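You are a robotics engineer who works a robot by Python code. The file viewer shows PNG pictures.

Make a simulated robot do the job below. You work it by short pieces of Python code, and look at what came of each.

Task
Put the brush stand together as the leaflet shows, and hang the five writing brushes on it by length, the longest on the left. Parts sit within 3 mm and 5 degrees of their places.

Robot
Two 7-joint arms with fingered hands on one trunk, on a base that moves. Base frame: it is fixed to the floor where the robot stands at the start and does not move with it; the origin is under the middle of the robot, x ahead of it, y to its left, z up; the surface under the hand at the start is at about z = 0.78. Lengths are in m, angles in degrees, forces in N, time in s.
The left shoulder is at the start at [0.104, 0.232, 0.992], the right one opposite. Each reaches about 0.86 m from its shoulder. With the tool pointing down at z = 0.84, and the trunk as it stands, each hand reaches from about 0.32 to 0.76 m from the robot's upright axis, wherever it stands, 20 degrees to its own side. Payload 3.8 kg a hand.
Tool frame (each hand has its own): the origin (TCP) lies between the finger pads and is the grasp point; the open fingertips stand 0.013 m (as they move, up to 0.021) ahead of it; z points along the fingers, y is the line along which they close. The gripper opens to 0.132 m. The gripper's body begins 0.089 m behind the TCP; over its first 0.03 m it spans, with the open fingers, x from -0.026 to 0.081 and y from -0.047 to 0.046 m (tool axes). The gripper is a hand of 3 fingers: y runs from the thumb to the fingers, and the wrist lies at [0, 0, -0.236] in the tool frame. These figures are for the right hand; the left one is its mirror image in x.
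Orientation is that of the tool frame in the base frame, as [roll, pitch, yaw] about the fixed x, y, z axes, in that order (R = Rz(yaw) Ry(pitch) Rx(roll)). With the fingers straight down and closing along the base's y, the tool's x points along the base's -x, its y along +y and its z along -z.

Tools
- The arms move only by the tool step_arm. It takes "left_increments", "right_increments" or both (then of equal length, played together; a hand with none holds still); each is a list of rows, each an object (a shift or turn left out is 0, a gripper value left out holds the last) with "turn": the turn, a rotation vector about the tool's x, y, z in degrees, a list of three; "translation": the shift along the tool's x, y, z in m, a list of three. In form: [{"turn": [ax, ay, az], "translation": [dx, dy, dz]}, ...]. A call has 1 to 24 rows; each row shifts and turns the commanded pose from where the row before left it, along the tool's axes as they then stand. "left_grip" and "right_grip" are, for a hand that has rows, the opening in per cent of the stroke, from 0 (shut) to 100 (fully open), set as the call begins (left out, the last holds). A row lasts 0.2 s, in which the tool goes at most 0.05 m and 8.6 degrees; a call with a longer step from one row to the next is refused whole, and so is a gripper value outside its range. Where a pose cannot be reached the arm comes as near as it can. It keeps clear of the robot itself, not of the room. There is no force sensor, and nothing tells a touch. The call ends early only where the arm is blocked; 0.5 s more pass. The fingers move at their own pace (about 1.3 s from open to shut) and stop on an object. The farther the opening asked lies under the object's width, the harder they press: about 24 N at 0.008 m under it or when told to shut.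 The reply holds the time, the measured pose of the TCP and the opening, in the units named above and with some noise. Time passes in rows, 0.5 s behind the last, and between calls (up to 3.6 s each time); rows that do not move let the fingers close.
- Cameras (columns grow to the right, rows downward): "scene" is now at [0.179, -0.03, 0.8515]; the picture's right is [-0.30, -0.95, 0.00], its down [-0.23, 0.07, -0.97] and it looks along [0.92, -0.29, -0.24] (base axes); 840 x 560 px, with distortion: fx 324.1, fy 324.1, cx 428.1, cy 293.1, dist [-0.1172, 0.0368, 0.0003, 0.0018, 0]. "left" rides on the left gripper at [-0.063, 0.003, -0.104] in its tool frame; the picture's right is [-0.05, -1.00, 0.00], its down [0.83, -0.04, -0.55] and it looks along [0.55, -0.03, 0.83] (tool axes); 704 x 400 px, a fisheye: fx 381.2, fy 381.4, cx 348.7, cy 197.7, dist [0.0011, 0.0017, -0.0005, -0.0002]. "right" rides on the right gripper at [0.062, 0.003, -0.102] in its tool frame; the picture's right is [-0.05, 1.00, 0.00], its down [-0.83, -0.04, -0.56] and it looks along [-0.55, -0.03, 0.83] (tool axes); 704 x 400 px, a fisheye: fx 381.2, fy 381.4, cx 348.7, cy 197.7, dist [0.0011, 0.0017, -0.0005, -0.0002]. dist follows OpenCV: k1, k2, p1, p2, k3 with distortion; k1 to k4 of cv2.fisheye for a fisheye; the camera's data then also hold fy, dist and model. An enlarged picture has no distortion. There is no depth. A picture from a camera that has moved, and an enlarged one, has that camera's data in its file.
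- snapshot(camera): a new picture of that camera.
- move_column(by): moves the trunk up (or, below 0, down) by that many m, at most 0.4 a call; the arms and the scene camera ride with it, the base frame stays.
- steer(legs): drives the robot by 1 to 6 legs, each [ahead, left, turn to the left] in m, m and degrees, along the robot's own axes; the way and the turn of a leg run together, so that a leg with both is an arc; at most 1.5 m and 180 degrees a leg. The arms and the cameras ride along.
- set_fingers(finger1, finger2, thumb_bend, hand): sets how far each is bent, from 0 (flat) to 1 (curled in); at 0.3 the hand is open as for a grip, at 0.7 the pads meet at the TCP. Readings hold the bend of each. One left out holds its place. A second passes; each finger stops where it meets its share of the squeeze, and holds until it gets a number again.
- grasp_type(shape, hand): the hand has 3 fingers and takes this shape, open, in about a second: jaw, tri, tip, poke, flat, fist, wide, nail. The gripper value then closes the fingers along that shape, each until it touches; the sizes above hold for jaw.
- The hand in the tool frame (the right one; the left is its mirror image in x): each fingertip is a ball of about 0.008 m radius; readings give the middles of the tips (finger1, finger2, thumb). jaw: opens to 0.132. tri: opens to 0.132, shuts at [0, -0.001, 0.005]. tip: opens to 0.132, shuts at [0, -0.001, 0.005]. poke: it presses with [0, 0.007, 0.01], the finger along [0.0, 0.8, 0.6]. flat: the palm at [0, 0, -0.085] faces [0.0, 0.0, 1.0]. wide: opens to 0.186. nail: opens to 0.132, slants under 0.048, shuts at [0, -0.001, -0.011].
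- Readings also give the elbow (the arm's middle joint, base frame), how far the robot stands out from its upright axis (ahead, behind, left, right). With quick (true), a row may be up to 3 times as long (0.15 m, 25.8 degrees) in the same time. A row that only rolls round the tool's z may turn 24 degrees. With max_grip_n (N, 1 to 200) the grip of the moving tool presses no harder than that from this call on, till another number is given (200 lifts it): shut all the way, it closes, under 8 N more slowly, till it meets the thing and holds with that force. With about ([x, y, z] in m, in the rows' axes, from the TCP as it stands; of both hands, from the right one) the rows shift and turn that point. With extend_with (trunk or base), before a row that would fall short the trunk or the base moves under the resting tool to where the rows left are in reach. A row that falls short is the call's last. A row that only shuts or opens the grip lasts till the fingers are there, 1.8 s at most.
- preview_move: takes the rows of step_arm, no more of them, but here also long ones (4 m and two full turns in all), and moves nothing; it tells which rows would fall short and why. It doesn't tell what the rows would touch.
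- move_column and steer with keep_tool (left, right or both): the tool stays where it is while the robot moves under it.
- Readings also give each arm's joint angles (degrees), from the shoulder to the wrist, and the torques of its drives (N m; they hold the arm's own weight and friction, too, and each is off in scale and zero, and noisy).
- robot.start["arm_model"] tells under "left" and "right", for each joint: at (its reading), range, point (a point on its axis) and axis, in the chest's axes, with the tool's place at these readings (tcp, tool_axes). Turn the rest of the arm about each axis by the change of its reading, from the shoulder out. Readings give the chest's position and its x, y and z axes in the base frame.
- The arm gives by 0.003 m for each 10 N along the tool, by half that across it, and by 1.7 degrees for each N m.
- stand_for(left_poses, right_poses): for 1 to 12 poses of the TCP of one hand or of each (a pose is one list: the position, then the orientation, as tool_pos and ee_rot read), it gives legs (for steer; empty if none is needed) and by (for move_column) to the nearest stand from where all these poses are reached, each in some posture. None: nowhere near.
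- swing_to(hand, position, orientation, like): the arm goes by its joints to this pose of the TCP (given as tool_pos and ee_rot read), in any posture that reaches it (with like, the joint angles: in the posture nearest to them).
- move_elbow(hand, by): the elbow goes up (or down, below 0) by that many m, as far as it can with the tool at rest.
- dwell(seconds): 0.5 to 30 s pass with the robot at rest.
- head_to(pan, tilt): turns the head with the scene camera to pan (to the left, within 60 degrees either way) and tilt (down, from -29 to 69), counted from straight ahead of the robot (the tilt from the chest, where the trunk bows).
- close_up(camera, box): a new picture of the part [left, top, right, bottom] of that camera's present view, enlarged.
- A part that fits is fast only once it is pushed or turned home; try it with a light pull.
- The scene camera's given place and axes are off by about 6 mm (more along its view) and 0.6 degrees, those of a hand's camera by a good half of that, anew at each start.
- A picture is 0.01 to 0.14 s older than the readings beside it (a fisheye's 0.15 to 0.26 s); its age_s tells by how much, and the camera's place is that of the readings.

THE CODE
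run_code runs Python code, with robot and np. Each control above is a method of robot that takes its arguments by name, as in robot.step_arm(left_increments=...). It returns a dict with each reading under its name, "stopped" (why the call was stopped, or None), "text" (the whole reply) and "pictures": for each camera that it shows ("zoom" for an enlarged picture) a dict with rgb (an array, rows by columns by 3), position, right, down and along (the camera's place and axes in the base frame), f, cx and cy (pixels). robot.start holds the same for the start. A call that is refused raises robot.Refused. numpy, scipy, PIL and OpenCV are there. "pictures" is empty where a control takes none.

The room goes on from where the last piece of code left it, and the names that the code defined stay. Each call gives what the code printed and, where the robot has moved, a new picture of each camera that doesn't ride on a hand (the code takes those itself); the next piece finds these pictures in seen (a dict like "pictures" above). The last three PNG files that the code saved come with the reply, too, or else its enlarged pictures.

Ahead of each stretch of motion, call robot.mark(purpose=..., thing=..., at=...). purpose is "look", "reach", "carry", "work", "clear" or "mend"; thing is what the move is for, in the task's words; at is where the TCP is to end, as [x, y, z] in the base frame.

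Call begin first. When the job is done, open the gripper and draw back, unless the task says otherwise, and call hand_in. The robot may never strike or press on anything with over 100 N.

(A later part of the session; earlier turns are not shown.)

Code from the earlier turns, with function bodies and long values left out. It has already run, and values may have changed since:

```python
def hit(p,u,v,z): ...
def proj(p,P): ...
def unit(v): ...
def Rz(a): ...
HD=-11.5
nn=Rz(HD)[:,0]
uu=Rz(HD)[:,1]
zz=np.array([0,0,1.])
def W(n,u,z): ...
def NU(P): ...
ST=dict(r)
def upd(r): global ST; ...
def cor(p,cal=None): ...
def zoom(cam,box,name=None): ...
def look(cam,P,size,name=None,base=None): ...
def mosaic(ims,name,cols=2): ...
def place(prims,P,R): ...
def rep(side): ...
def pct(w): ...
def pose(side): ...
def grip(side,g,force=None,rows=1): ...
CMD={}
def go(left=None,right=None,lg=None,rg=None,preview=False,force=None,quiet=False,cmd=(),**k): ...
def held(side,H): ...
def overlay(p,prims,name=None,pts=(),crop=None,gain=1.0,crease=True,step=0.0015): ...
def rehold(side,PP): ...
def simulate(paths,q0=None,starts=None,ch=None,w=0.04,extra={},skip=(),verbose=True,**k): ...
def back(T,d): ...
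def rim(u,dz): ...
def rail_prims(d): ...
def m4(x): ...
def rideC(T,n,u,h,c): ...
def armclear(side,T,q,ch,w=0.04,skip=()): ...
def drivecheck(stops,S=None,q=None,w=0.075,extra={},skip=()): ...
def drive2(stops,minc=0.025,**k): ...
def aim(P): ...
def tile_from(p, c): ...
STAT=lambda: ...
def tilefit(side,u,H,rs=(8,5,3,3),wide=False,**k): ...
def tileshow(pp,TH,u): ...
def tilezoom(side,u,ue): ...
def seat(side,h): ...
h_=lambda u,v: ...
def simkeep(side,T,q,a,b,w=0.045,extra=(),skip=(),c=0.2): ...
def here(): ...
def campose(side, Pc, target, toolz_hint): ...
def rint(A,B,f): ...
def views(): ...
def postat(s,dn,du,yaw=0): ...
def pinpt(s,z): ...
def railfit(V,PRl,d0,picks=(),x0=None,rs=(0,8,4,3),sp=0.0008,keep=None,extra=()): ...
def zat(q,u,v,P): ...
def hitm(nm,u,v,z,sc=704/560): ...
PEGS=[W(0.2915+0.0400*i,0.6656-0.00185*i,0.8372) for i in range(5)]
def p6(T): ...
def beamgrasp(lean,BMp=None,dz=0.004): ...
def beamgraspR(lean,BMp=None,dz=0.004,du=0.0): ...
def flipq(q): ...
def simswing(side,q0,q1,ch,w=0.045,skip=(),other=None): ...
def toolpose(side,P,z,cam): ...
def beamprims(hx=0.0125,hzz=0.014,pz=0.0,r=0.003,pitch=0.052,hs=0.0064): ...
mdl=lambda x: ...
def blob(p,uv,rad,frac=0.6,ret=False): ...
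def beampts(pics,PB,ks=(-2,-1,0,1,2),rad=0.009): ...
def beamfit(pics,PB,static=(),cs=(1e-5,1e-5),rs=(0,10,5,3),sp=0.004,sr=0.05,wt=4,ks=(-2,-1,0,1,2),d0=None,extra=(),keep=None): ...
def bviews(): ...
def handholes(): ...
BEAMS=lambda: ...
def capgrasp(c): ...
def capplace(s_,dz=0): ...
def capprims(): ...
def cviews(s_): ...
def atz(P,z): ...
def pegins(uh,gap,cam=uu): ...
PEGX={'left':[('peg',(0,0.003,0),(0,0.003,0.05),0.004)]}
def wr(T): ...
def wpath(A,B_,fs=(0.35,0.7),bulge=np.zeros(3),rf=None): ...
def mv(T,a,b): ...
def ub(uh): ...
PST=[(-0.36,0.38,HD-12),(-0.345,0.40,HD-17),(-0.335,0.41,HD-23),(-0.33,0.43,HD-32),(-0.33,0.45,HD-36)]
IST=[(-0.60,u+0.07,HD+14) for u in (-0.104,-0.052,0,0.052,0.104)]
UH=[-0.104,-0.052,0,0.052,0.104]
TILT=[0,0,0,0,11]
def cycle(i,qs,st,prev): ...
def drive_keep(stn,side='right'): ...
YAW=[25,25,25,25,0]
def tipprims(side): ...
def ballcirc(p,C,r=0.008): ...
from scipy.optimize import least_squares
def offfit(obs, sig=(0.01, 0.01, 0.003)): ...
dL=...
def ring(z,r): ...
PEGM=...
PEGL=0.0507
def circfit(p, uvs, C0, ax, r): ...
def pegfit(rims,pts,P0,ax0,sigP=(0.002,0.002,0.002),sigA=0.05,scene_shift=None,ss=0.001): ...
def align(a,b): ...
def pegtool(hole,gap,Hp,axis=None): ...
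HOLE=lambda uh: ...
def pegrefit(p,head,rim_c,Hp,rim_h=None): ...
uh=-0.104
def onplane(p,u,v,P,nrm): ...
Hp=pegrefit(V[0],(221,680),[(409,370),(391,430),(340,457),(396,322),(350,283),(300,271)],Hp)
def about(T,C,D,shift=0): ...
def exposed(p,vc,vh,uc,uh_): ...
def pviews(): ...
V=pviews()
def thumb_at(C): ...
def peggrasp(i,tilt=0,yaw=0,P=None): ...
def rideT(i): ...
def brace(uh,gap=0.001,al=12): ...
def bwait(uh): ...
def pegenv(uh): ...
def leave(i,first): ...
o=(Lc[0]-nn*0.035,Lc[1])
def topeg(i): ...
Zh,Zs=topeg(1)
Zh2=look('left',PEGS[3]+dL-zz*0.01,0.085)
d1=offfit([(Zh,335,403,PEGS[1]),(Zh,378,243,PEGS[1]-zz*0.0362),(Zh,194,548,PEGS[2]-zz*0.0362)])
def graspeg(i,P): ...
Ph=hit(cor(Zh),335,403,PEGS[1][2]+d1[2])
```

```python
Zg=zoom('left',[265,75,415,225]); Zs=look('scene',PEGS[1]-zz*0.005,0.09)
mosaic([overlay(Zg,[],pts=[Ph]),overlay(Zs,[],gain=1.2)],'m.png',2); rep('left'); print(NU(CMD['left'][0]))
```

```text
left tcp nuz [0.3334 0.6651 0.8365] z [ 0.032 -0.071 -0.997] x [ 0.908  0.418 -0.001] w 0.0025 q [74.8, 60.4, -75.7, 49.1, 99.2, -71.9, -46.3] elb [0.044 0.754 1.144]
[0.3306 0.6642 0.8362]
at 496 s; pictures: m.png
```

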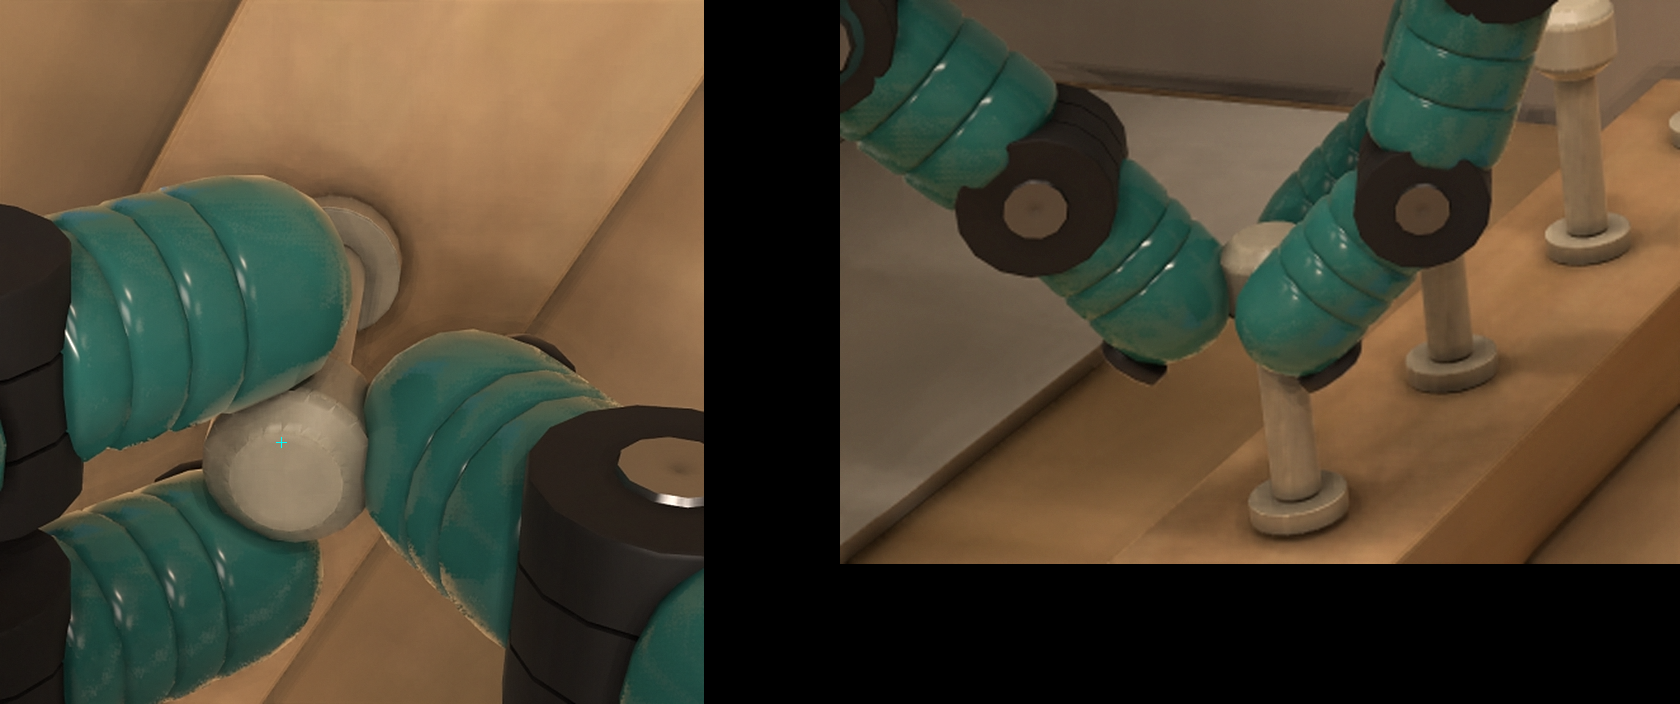

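```python
def liftpeg(i,side=np.zeros(3)):
    robot.mark(purpose='carry',thing='peg',at=pegtool(HOLE(UH[i]),-0.007,Hp)[0].tolist())
    P0=CMD['left']
    go(left=[(P0[0]+side+zz*0.005,P0[1]),(P0[0]+side+zz*0.035,P0[1])],cmd=True,v=0.010)
    print(ST['left_fingertips'])
    Zg=zoom('left',[265,75,415,225]); Zs=look('scene',PEGS[i]+zz*0.012,0.11)
    mosaic([overlay(Zg,place(PEGM,*held('left',Hp)),step=0.0007),overlay(Zs,[],gain=1.2)],'m.png',2); return Zg
Zg=liftpeg(1,-nn*0.0015)
```

```text
left tcp nuz [0.3312 0.6651 0.8721] z [ 0.031 -0.073 -0.997] x [ 0.909  0.417 -0.002] w 0.0022 q [77.1, 63.5, -74.6, 53.1, 98.8, -75.2, -44.3] elb [0.044 0.762 1.167]
   err mm [2.1 1.  0.9] deg [-0.21  0.02 -0.34] tq [15.85, 7.99, 4.95, -0.78, 0.11, -0.04, -0.02] t 498.2
[[-0.0123, 0.0066, 0.005], [0.0117, 0.0083, 0.0045], [0.0001, -0.0093, 0.0043]]
at 500 s; pictures: scene, m.png
```

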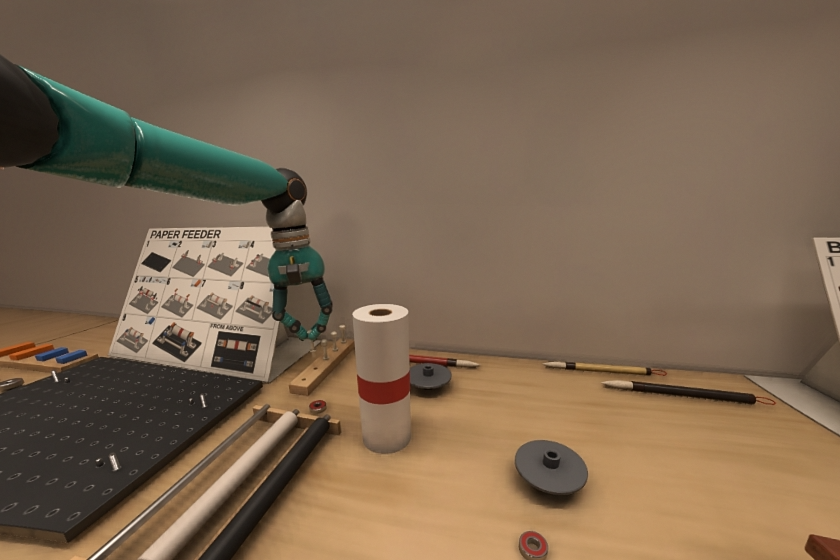

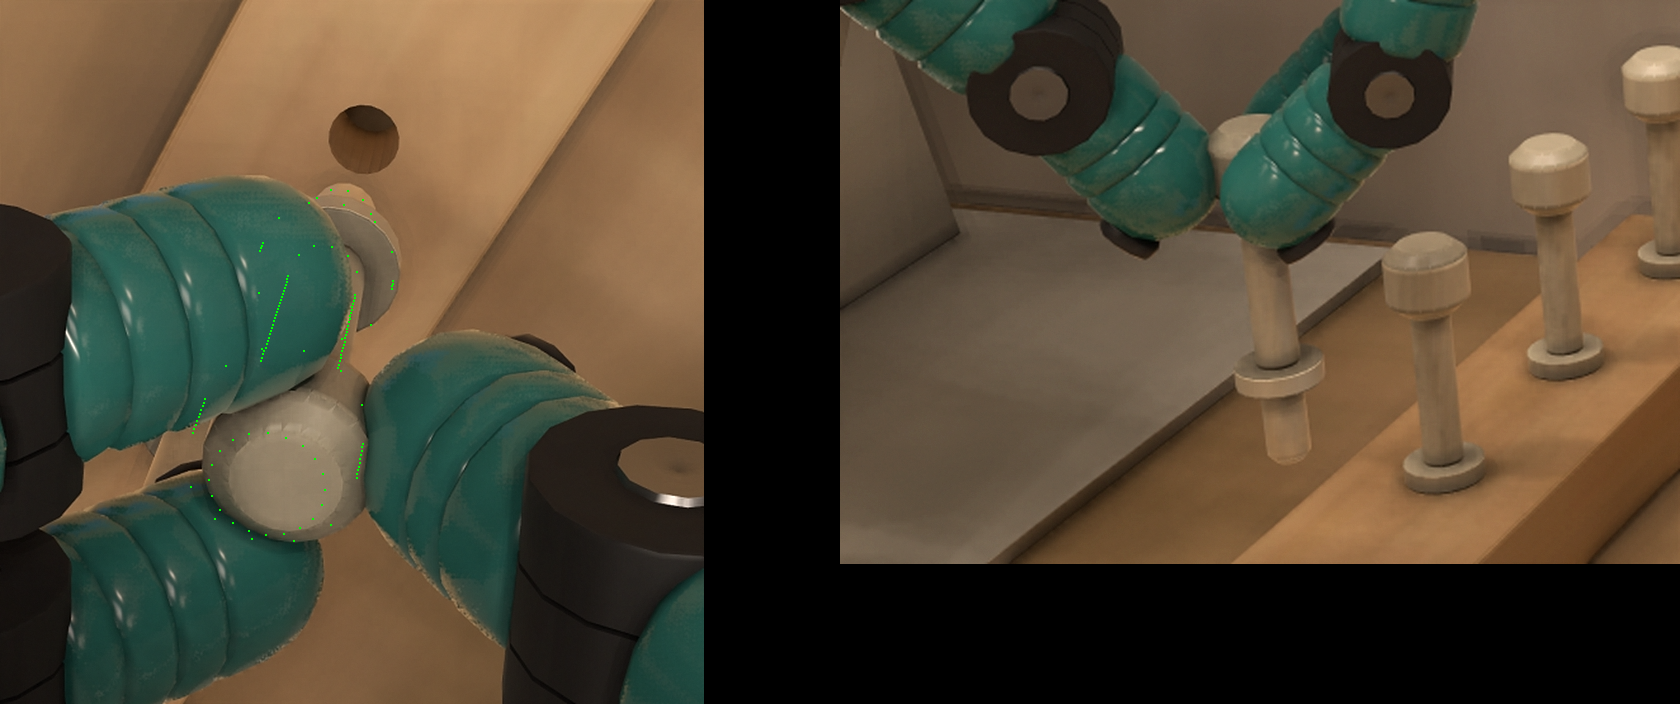

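```python
Zs=look('scene',PEGS[1]+zz*0.012,0.11)
PG0=held('left',Hp)
rims=[(Zg,[(399,265),(389,230),(361,205),(331,197),(391,304)],-0.03615,0.006),(Zg,[(229,481),(343,481),(286,432),(286,531)],0,0.0041)]
PG=pegfit(rims,[(Zg,286,481,0),(Zs,440,366,-0.03615),(Zs,447,456,-0.0507),(Zs,429,255,-0.0160)],PG0[0],PG0[1][:,2],scene_shift=d1,ss=0.001)
H2=rehold('left',PG); print('head',(H2[0]*1e3).round(2),'axis',np.degrees(-H2[1][:2,2]).round(2),'tip',((H2[0]-H2[1][:,2]*PEGL)*1e3).round(2))
print('old head',(Hp[0]*1e3).round(2),'axis',np.degrees(-Hp[1][:2,2]).round(2))
mosaic([overlay(Zg,place(PEGM,*PG),step=0.0007),overlay(Zs,place(PEGM,PG[0]-d1,PG[1]),step=0.0007,gain=1.2)],'m.png',2)
```

```text
res [ -2.9  -0.9   1.2   2.7   2.9  -1.4  -0.7  -1.2   0.5  -0.3   0.4   0.1   3.7   2.9   6.2  -3.  -10.2   0.6   0.1  -0.3   0.4  -0.5  -1.3  -0.
   2.5]
head [ 1.55  1.66 -0.91] axis [-1.37 -3.71] tip [ 0.34 -1.63 49.67]
old head [ 1.67  2.92 -1.31] axis [ 0.19 -4.54]
at 503 s; pictures: m.png
```

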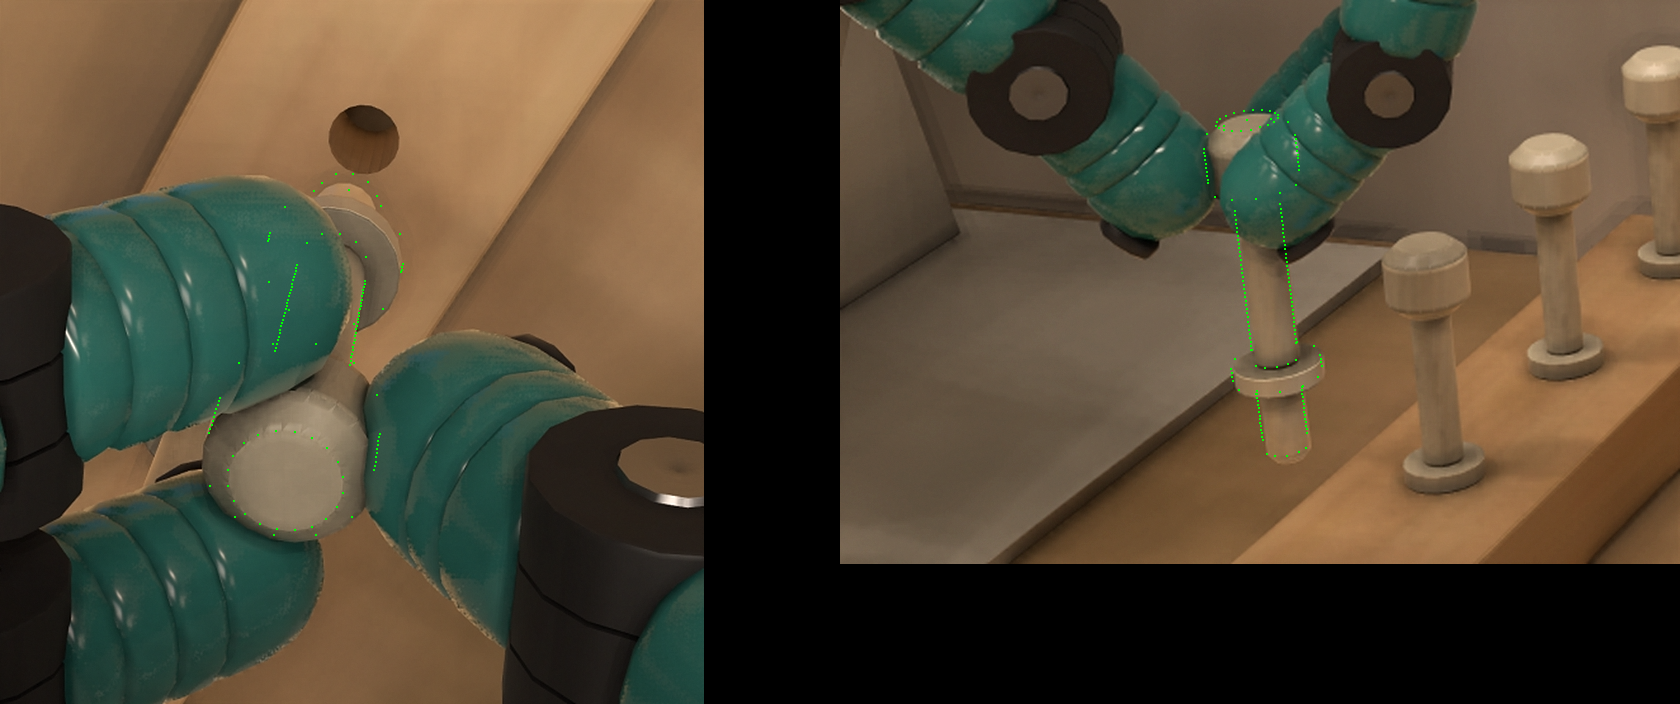

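```python
Hp=H2
HOFF=W(-0.0111,-0.0022,0.0023)-W(-0.012,0,0)
def tohole(i,gap=0.012):
    global uh,V
    uh=UH[i]
    C=CMD['left']
    path=[(C[0]+zz*0.06-nn*0.015,C[1]),rideT(i)]
    a=simulate({'left':path},w={'left':0.004,'right':0},extra=PEGX,skip=('pegs','pegs2','holder','tbeam','capR','capL'))
    if a['env'][0]<0.012 or a['err']>0.001: raise RuntimeError('check')
    go(left=path)
    drive_keep(IST[i])
    upd(robot.head_to(pan=-25.0,tilt=2.0))
    L=pose('left'); pre=pegtool(HOLE(uh)+HOFF,0.045,Hp); T=pegtool(HOLE(uh)+HOFF,gap,Hp)
    pl=wpath(L,pre,rf=(0.25,0.7))+[T]; pr=[brace(uh,0.005)]
    c=simulate({'left':pl,'right':pr},w={'left':0.004,'right':0.0},extra=PEGX,skip=('tbeam',))
    if not(c['err']<0.001 and c['self'][0]>0.02 and c['env'][0]>0.01): raise RuntimeError('check')
    go(left=pl,right=pr)
    V=[zoom('left',[275,55,425,205]),look('right',W(-0.022,uh,1.105),0.04)]
    mosaic([overlay(V[0],place(PEGM,*held('left',Hp)),step=0.0007,gain=1.2,pts=[HOLE(uh)+HOFF]),overlay(V[1],[],gain=1.3,pts=[HOLE(uh)])],'m.png',2)
tohole(1)
```

```text
n 7 ikerr 0.0 env (np.float64(0.045), 'right', 'thc', 'postR', 0) self (np.float64(0.349), 'upper', 'upper', 4) margin {'left': (25, 6)} {'left': ([91.0, 81.0, -70.0, 90.0, 103.0, -90.0, -18.0], [-0.0, 0.82, 1.25])}
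left tcp nuz [0.2288 0.6042 1.0438] z [ 0.035 -0.064 -0.997] x [0.905 0.425 0.005] w 0.0022 q [91.1, 80.5, -71.7, 90.5, 102.4, -89.1, -17.4] elb [0.001 0.819 1.257]
   err mm [-0.6 -1.  -1.7] deg [ 0.28 -0.19  0.13] tq [12.89, 4.37, 6.39, -1.26, 0.13, -0.04, -0.05] t 507.4
keep 0.0002 (np.float64(0.017), 'f1a', 'tbeam', np.float64(1.0)) [106.  54. -74.  65.  93. -94. -42.] [-0.21 -0.27  1.28]
riding arm (np.float64(0.072), 'peg', 'roll', np.float64(0.18))
base [-0.5971  0.0141] 3.0
kept to mm [-2.6 -4.  -0.9] t 518.5
right tcp nuz [ 0.0492 -0.0713  1.1198] z [ 0.205  0.004 -0.979] x [-0.979  0.003 -0.205] w 0.0002 q [103.6, 53.9, -68.9, 66.1, 89.5, -96.2, -41.4] elb [-0.207 -0.274  1.274]
left tcp nuz [-0.203   0.482   1.0432] z [ 0.06  -0.036 -0.998] x [0.567 0.824 0.005] w 0.0022 q [91.1, 80.4, -71.7, 90.3, 102.4, -89.2, -17.6] elb [-0.51   0.55   1.259]
n 23 ikerr 0.0002 env (np.float64(0.025), 'right', 'thc', 'capR', 22) self (np.float64(0.038), 'peg', 'f1b', 22) margin {'left': (14, 6), 'right': (19, 6)} {'left': ([130.0, 6.0, -109.0, 101.0, 27.0, -87.0, -46.0], [-0.33, 0.18, 1.32]), 'right': ([106.0, 57.0, -75.0, 71.0, 94.0, -93.0, -39.0], [-0.21, -0.29, 1.29])}
left tcp nuz [-0.0732 -0.0523  1.1103] z [ 0.997 -0.026 -0.066] x [-0.026 -1.     0.002] w 0.002 q [125.4, 8.0, -105.2, 100.8, 22.8, -88.9, -51.2] elb [-0.322  0.194  1.304]
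   err mm [-0.4  0.4  1.4] deg [-0.08  0.09 -0.14] tq [12.99, 7.74, 4.56, -1.95, -0.83, -0.55, 0.03] t 528.2
right tcp nuz [ 0.0403 -0.0713  1.1168] z [ 0.206  0.004 -0.979] x [-0.979  0.002 -0.206] w 0.0002 q [102.9, 55.6, -68.4, 70.3, 89.7, -96.2, -38.9] elb [-0.207 -0.284  1.272]
   err mm [1.8 0.7 1.8] deg [ 0.24  0.13 -0.07] tq [15.97, 4.94, 6.2, -0.43, -0.18, 0.05, -0.07] t 528.2
at 531 s; pictures: scene, m.png
```

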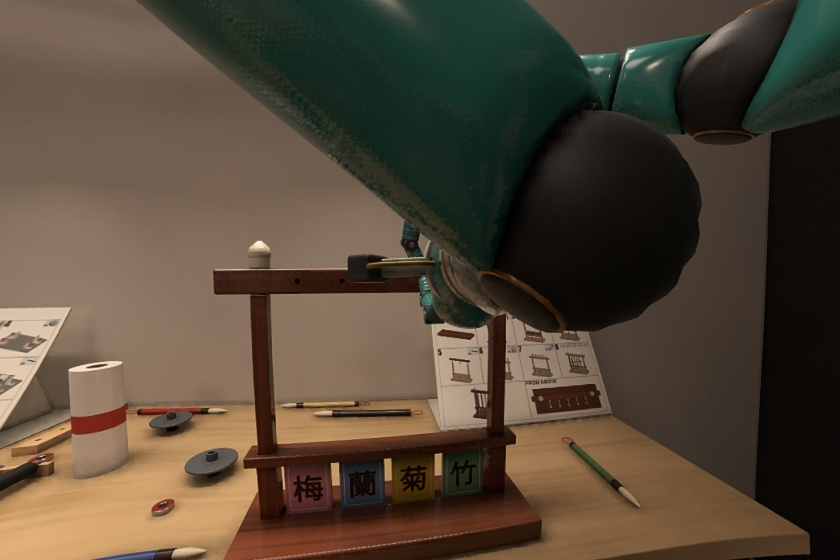

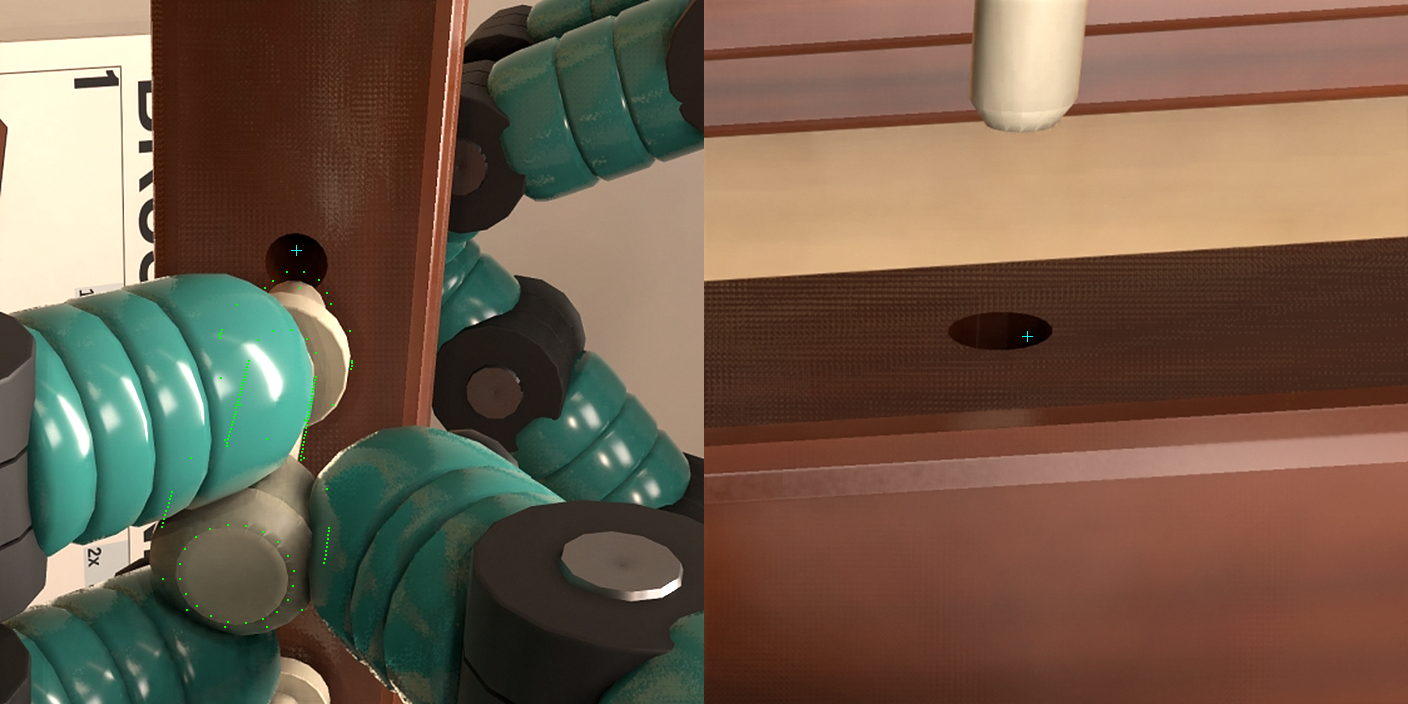

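```python
Zt=zoom('left',[305,95,365,155])
def tipring(H,z=None,r=0.003):
    PG=held('left',H); return [('circ',PG[0]-PG[1][:,2]*(PEGL-0.0013),PG[1],(0.003,0.003,0)),('circ',PG[0]-PG[1][:,2]*0.03615,PG[1],(0.006,0.006,0))]
Hp=pegrefit(V[0],(232,573),[(347,372),(338,335),(313,307),(288,297),(338,404),(313,424)],Hp)
def reloff(V,hl,hr,tr,H=None):
    PG=held('left',H or Hp); tip=PG[0]-PG[1][:,2]*PEGL; hR=hit(cor(V[1]),*hr,1.105)
    f=lambda d: np.concatenate([(proj(cor(V[0]),[tip-d])[0]-hl)/V[0]['f']*0.17,(proj(cor(V[1]),[hR+d])[0]-tr)/V[1]['f']*0.12])*1e3
    s=least_squares(f,np.zeros(3),x_scale=1e-3); print('tip - hole nuz mm',(Rz(-HD)@s.x*1e3).round(2),'res mm',s.fun.round(2),'hole R',NU(hR),'hole L',NU(tip-s.x),'axis',np.degrees(Rz(-HD)@-PG[1][:,2])[1:].round(2)); return s.x
d=reloff(V,(296,262),(296,330),(317,125))
mosaic([overlay(Zt,tipring(Hp),step=0.0005,gain=1.2),overlay(V[0],tipring(Hp),step=0.0007,gain=1.2)],'m.png',2)
```

```text
res [-2.4 -2.6  1.9  4.4  2.   3.5 -0.2 -0.9 -0.2 -0.2  1.  -0.2 -0.1] head [ 1.19  2.01 -1.1 ] axis deg [-0.33 -4.01] tip [ 0.9  -1.53 49.48]
tip - hole nuz mm [-11.22   0.25   1.04] res mm [ 0.03 -0.09  0.07  0.03] hole R [-0.0125 -0.0537  1.105 ] hole L [-0.0125 -0.0547  1.1075] axis [-1.18  0.21]
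at 533 s; pictures: m.png
```

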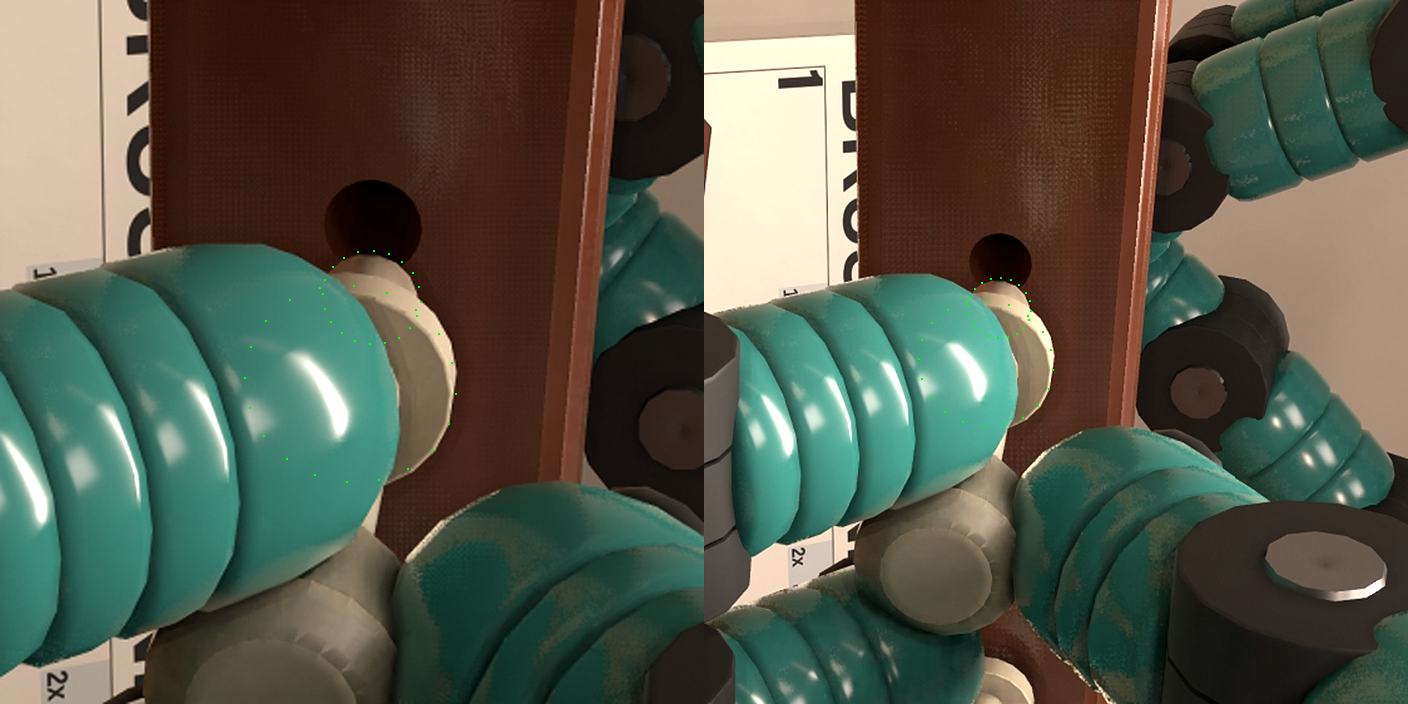

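```python
def closein(d,gap=0.002,faceR=-0.0125,rgap=0.0005):
    global V
    L=pose('left'); PG=held('left',Hp); tip=PG[0]-PG[1][:,2]*PEGL; hole=tip-d
    D=align(-PG[1][:,2],nn)
    T1=about(L,tip,D,hole-nn*(gap+0.003)-tip); T2=(T1[0]+nn*0.003,T1[1])
    B_=brace(uh,rgap+faceR+0.0137)
    go(left=[T1,T2],right=[B_],v=0.004)
    V=[zoom('left',[295,85,385,175]),look('right',W(-0.018,uh,1.105),0.03)]
    mosaic([overlay(V[0],tipring(Hp),step=0.0007,gain=1.2),overlay(V[1],[],gain=1.3)],'m.png',2)
closein(d)
```

```text
left tcp nuz [-0.063  -0.0525  1.1102] z [ 0.998  0.001 -0.066] x [ 0.002 -1.     0.004] w 0.002 q [124.9, 6.8, -104.9, 97.8, 23.6, -88.6, -52.0] elb [-0.324  0.187  1.3  ]
   err mm [1.  1.1 0.8] deg [-0.09 -0.24  0.43] tq [13.29, 8.1, 4.67, -2.4, -0.74, -0.51, -0.06] t 536.2
right tcp nuz [ 0.0342 -0.0712  1.1136] z [ 0.208 -0.004 -0.978] x [-0.978  0.    -0.208] w 0.0002 q [102.5, 56.3, -68.4, 72.4, 89.5, -96.1, -37.7] elb [-0.205 -0.288  1.271]
   err mm [-1.   0.8 -1.4] deg [-0.21  0.01 -0.06] tq [15.72, 4.84, 6.34, -0.56, -0.13, 0.04, -0.11] t 536.2
at 539 s; pictures: scene, m.png
```

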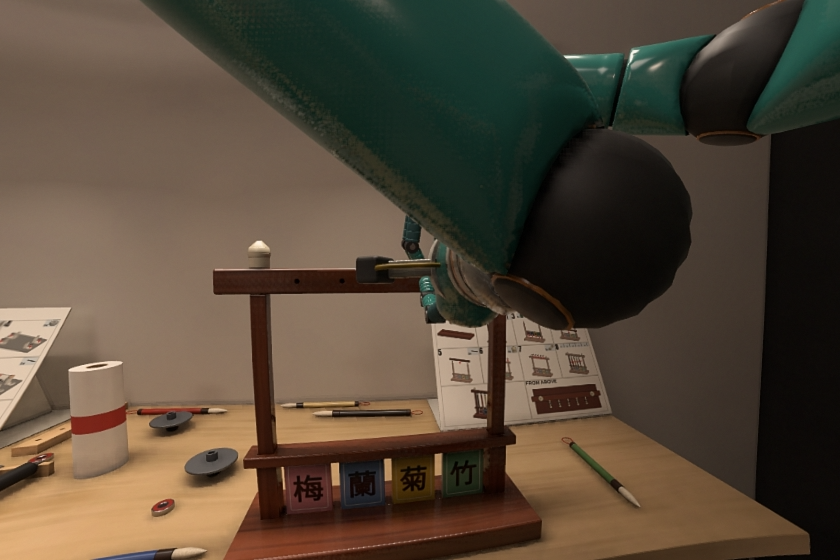

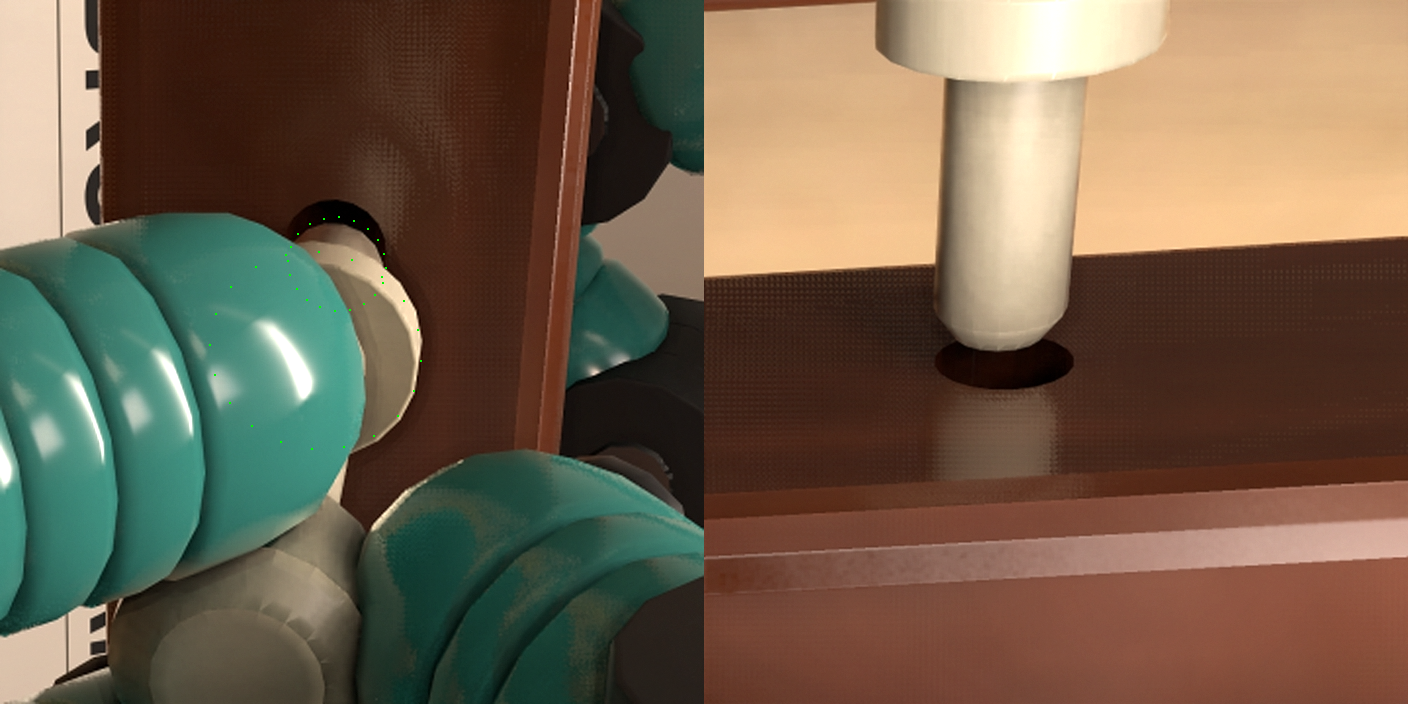

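```python
d=reloff(V,(336,243),(300,362),(296,336))
print('right only',((NU(hit(cor(V[1]),296,336,1.105))-NU(hit(cor(V[1]),300,362,1.105)))*1e3).round(2))
q=cor(V[1]); print((Rz(-HD)@unit(HOLE(uh)-q['position'])).round(3)); q=cor(V[0]); print((Rz(-HD)@unit(HOLE(uh)-q['position'])).round(3),(Rz(-HD)@q['right']).round(2),(Rz(-HD)@q['down']).round(2))
Za=zoom('left',[320,100,360,140]); 
PG=held('left',Hp); tip=PG[0]-PG[1][:,2]*PEGL
mosaic([overlay(Za,tipring(Hp)+[('circ',tip-d,PG[1],(0.0031,0.0031,0))],step=0.0004,gain=1.6),overlay(Za,[],gain=2.2)],'m.png',2)
```

```text
tip - hole nuz mm [-1.3  -0.34  0.32] res mm [-0.01  0.02 -0.01 -0.01] hole R [-0.0149 -0.0532  1.105 ] hole L [-0.0122 -0.0529  1.1082] axis [0.43 0.24]
right only [-1.17 -0.28  0.  ]
[ 0.395  0.163 -0.904]
[ 0.931 -0.354 -0.085] [0.06 0.06 1.  ] [-0.55 -0.83  0.08]
at 541 s; pictures: m.png
```

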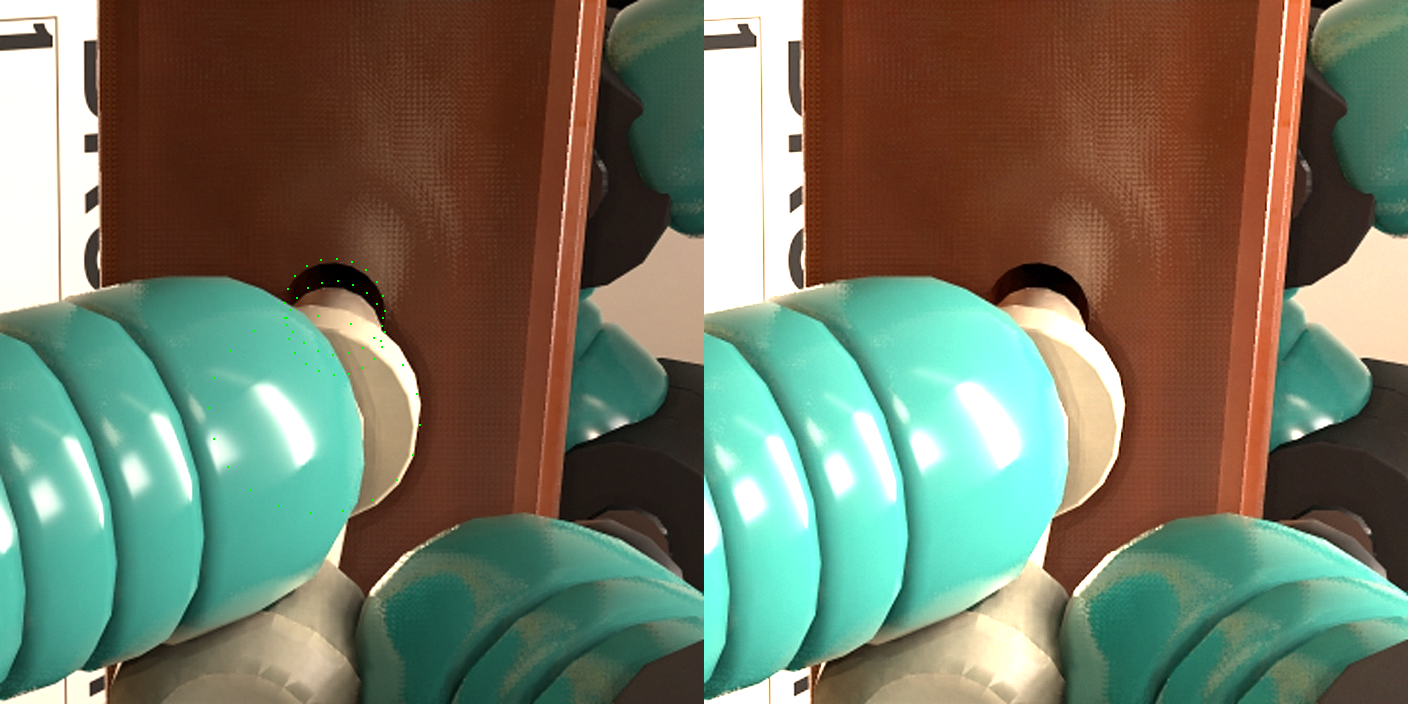

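```python
def pushin(d,dist,rin=0.0015):
    global V
    Lc=CMD['left']; Rc=CMD['right']; lat=-(d-nn*(d@nn))
    go(left=[(Lc[0]+lat+nn*0.002,Lc[1]),(Lc[0]+lat+nn*dist,Lc[1])],right=[(Rc[0]-nn*rin,Rc[1])],v=0.002,cmd=True)
    V=[zoom('left',[295,85,385,175]),look('right',W(-0.018,uh,1.105),0.03)]
    mosaic([overlay(V[0],[],gain=1.2),overlay(V[1],[],gain=1.3)],'m.png',2)
pushin(d,0.0095,0.001)
```

```text
left tcp nuz [-0.055  -0.0529  1.1069] z [ 0.998 -0.    -0.067] x [-0.    -1.     0.002] w 0.0027 q [124.5, 6.8, -105.2, 96.1, 23.2, -87.1, -52.5] elb [-0.323  0.188  1.299]
   err mm [-0.6  0.3 -2.2] deg [-0.01 -0.15  0.33] tq [13.02, 8.58, 3.9, -3.58, -0.86, -0.5, -0.01] t 544.5
right tcp nuz [ 0.0333 -0.0722  1.1145] z [ 0.21  -0.004 -0.978] x [-0.978  0.003 -0.21 ] w 0.0002 q [102.5, 56.3, -68.4, 72.6, 89.5, -96.2, -37.4] elb [-0.21  -0.287  1.274]
   err mm [-0.9 -0.2 -0.5] deg [-0.19 -0.12 -0.2 ] tq [15.69, 4.28, 6.17, 0.29, 0.42, -0.32, -0.11] t 544.5
at 547 s; pictures: scene, m.png
```

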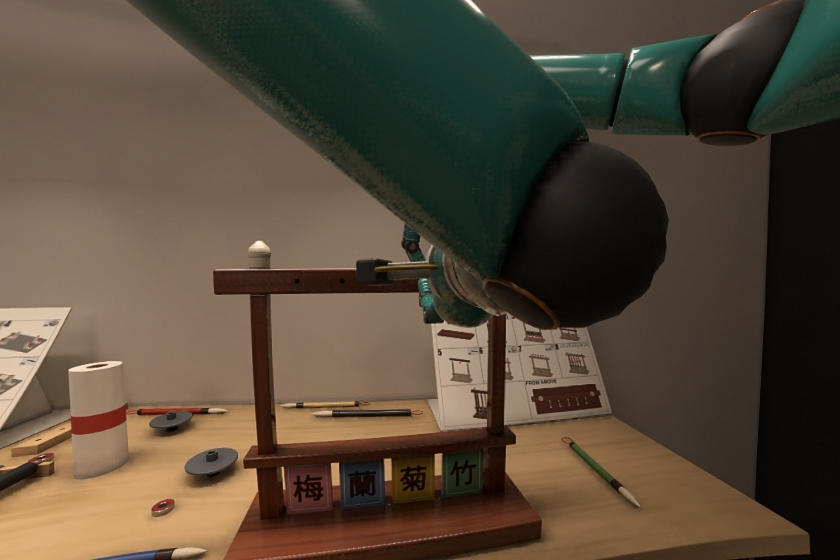

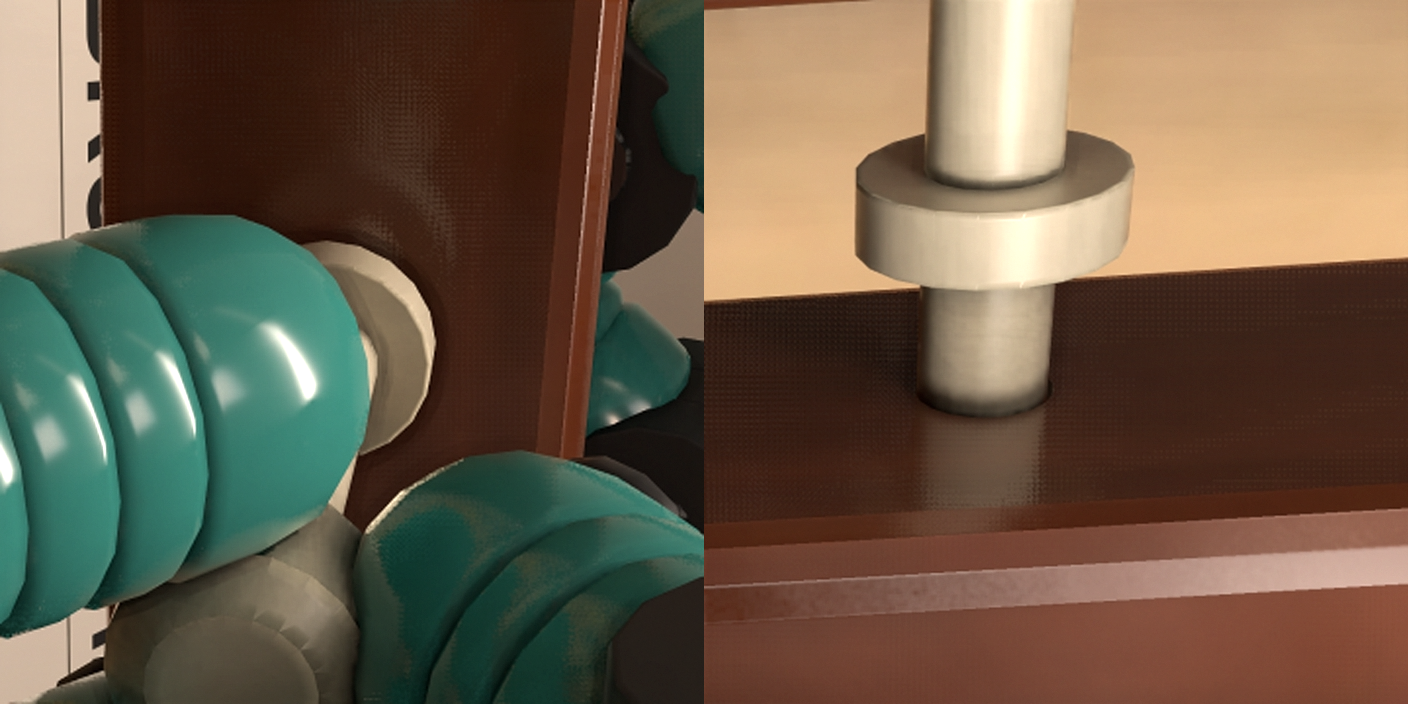

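```python
print('exposed',exposed(V[1],290,393,283,282))
Lc=CMD['left']
go(left=[(Lc[0]+nn*0.004+zz*0.0015,Lc[1])],v=0.002,cmd=True)
V=[zoom('left',[295,85,385,175]),look('right',W(-0.018,uh,1.105),0.03)]; print(ST['right_joint torques'])
mosaic([overlay(V[0],[],gain=1.2),overlay(V[1],[],gain=1.3)],'m.png',2)
```

```text
exposed [ 6.8982  1.3036 -6.    ]
left tcp nuz [-0.052  -0.0534  1.1103] z [ 0.998 -0.001 -0.07 ] x [-0.001 -1.    -0.   ] w 0.0028 q [124.5, 6.9, -105.2, 95.6, 23.3, -86.3, -52.9] elb [-0.322  0.188  1.294]
   err mm [-1.5 -0.2 -0.3] deg [0.14 0.   0.25] tq [14.03, 9.8, 4.15, -4.26, -0.75, -0.57, -0.05] t 550.3
[15.75, 3.13, 6.17, 0.5, 0.81, -0.72, -0.17]
at 553 s; pictures: scene, m.png
```

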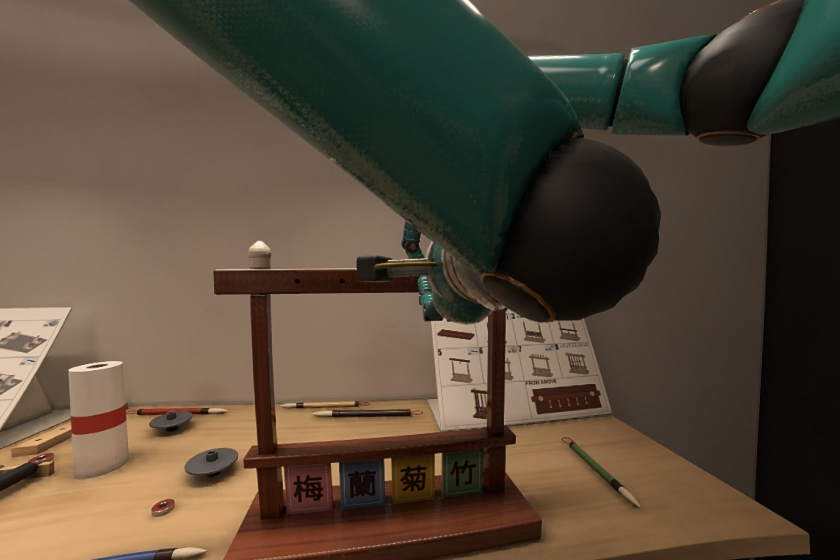

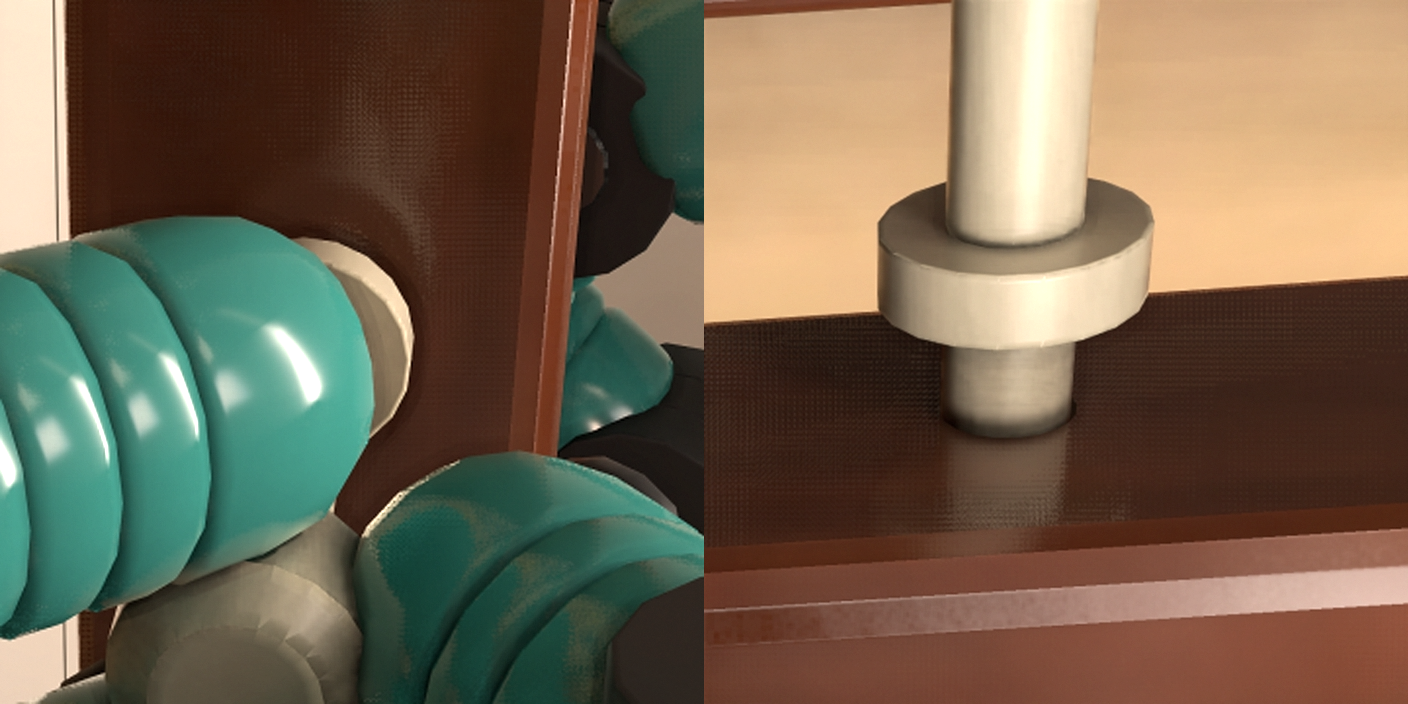

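```python
print('exposed',exposed(V[1],349,413,305,305))
def letgo(ease=0.003):
    global o
    Lc=CMD['left']; o=(Lc[0]-nn*0.04,Lc[1])
    robot.mark(purpose='clear',thing='peg',at=o[0].tolist())
    go(left=[(Lc[0]-nn*ease,Lc[1])],cmd=True,v=0.003,quiet=True)
    grip('left',pct(0.022))
    go(left=[(Lc[0]-nn*0.018,Lc[1]),o],cmd=True,v=0.015)
    pegenv(uh)
    Zq=look('right',W(-0.026,uh,1.105),0.05); Zl=zoom('left',[280,20,440,180])
    mosaic([overlay(Zl,[],gain=1.2),overlay(Zq,[],gain=1.3)],'m.png',2); return Zq
Zq=letgo()
```

```text
exposed [ 5.3184  1.2168 -6.    ]
left width 0.0225 [[-0.012, 0.0187, 0.0052], [0.0121, 0.0182, 0.0049], [0.0001, -0.0193, 0.0038]] [0.63, 0.63, 0.63]
left tcp nuz [-0.0898 -0.0521  1.1096] z [ 0.998 -0.001 -0.068] x [-0.001 -1.     0.002] w 0.0223 q [126.3, 7.0, -104.1, 103.0, 25.0, -92.8, -50.4] elb [-0.327  0.184  1.306]
   err mm [ 0.7  1.1 -1. ] deg [-0.   -0.1   0.27] tq [12.95, 7.64, 4.64, -2.49, -0.68, -0.66, -0.01] t 557.7
at 560 s; pictures: scene, m.png
```

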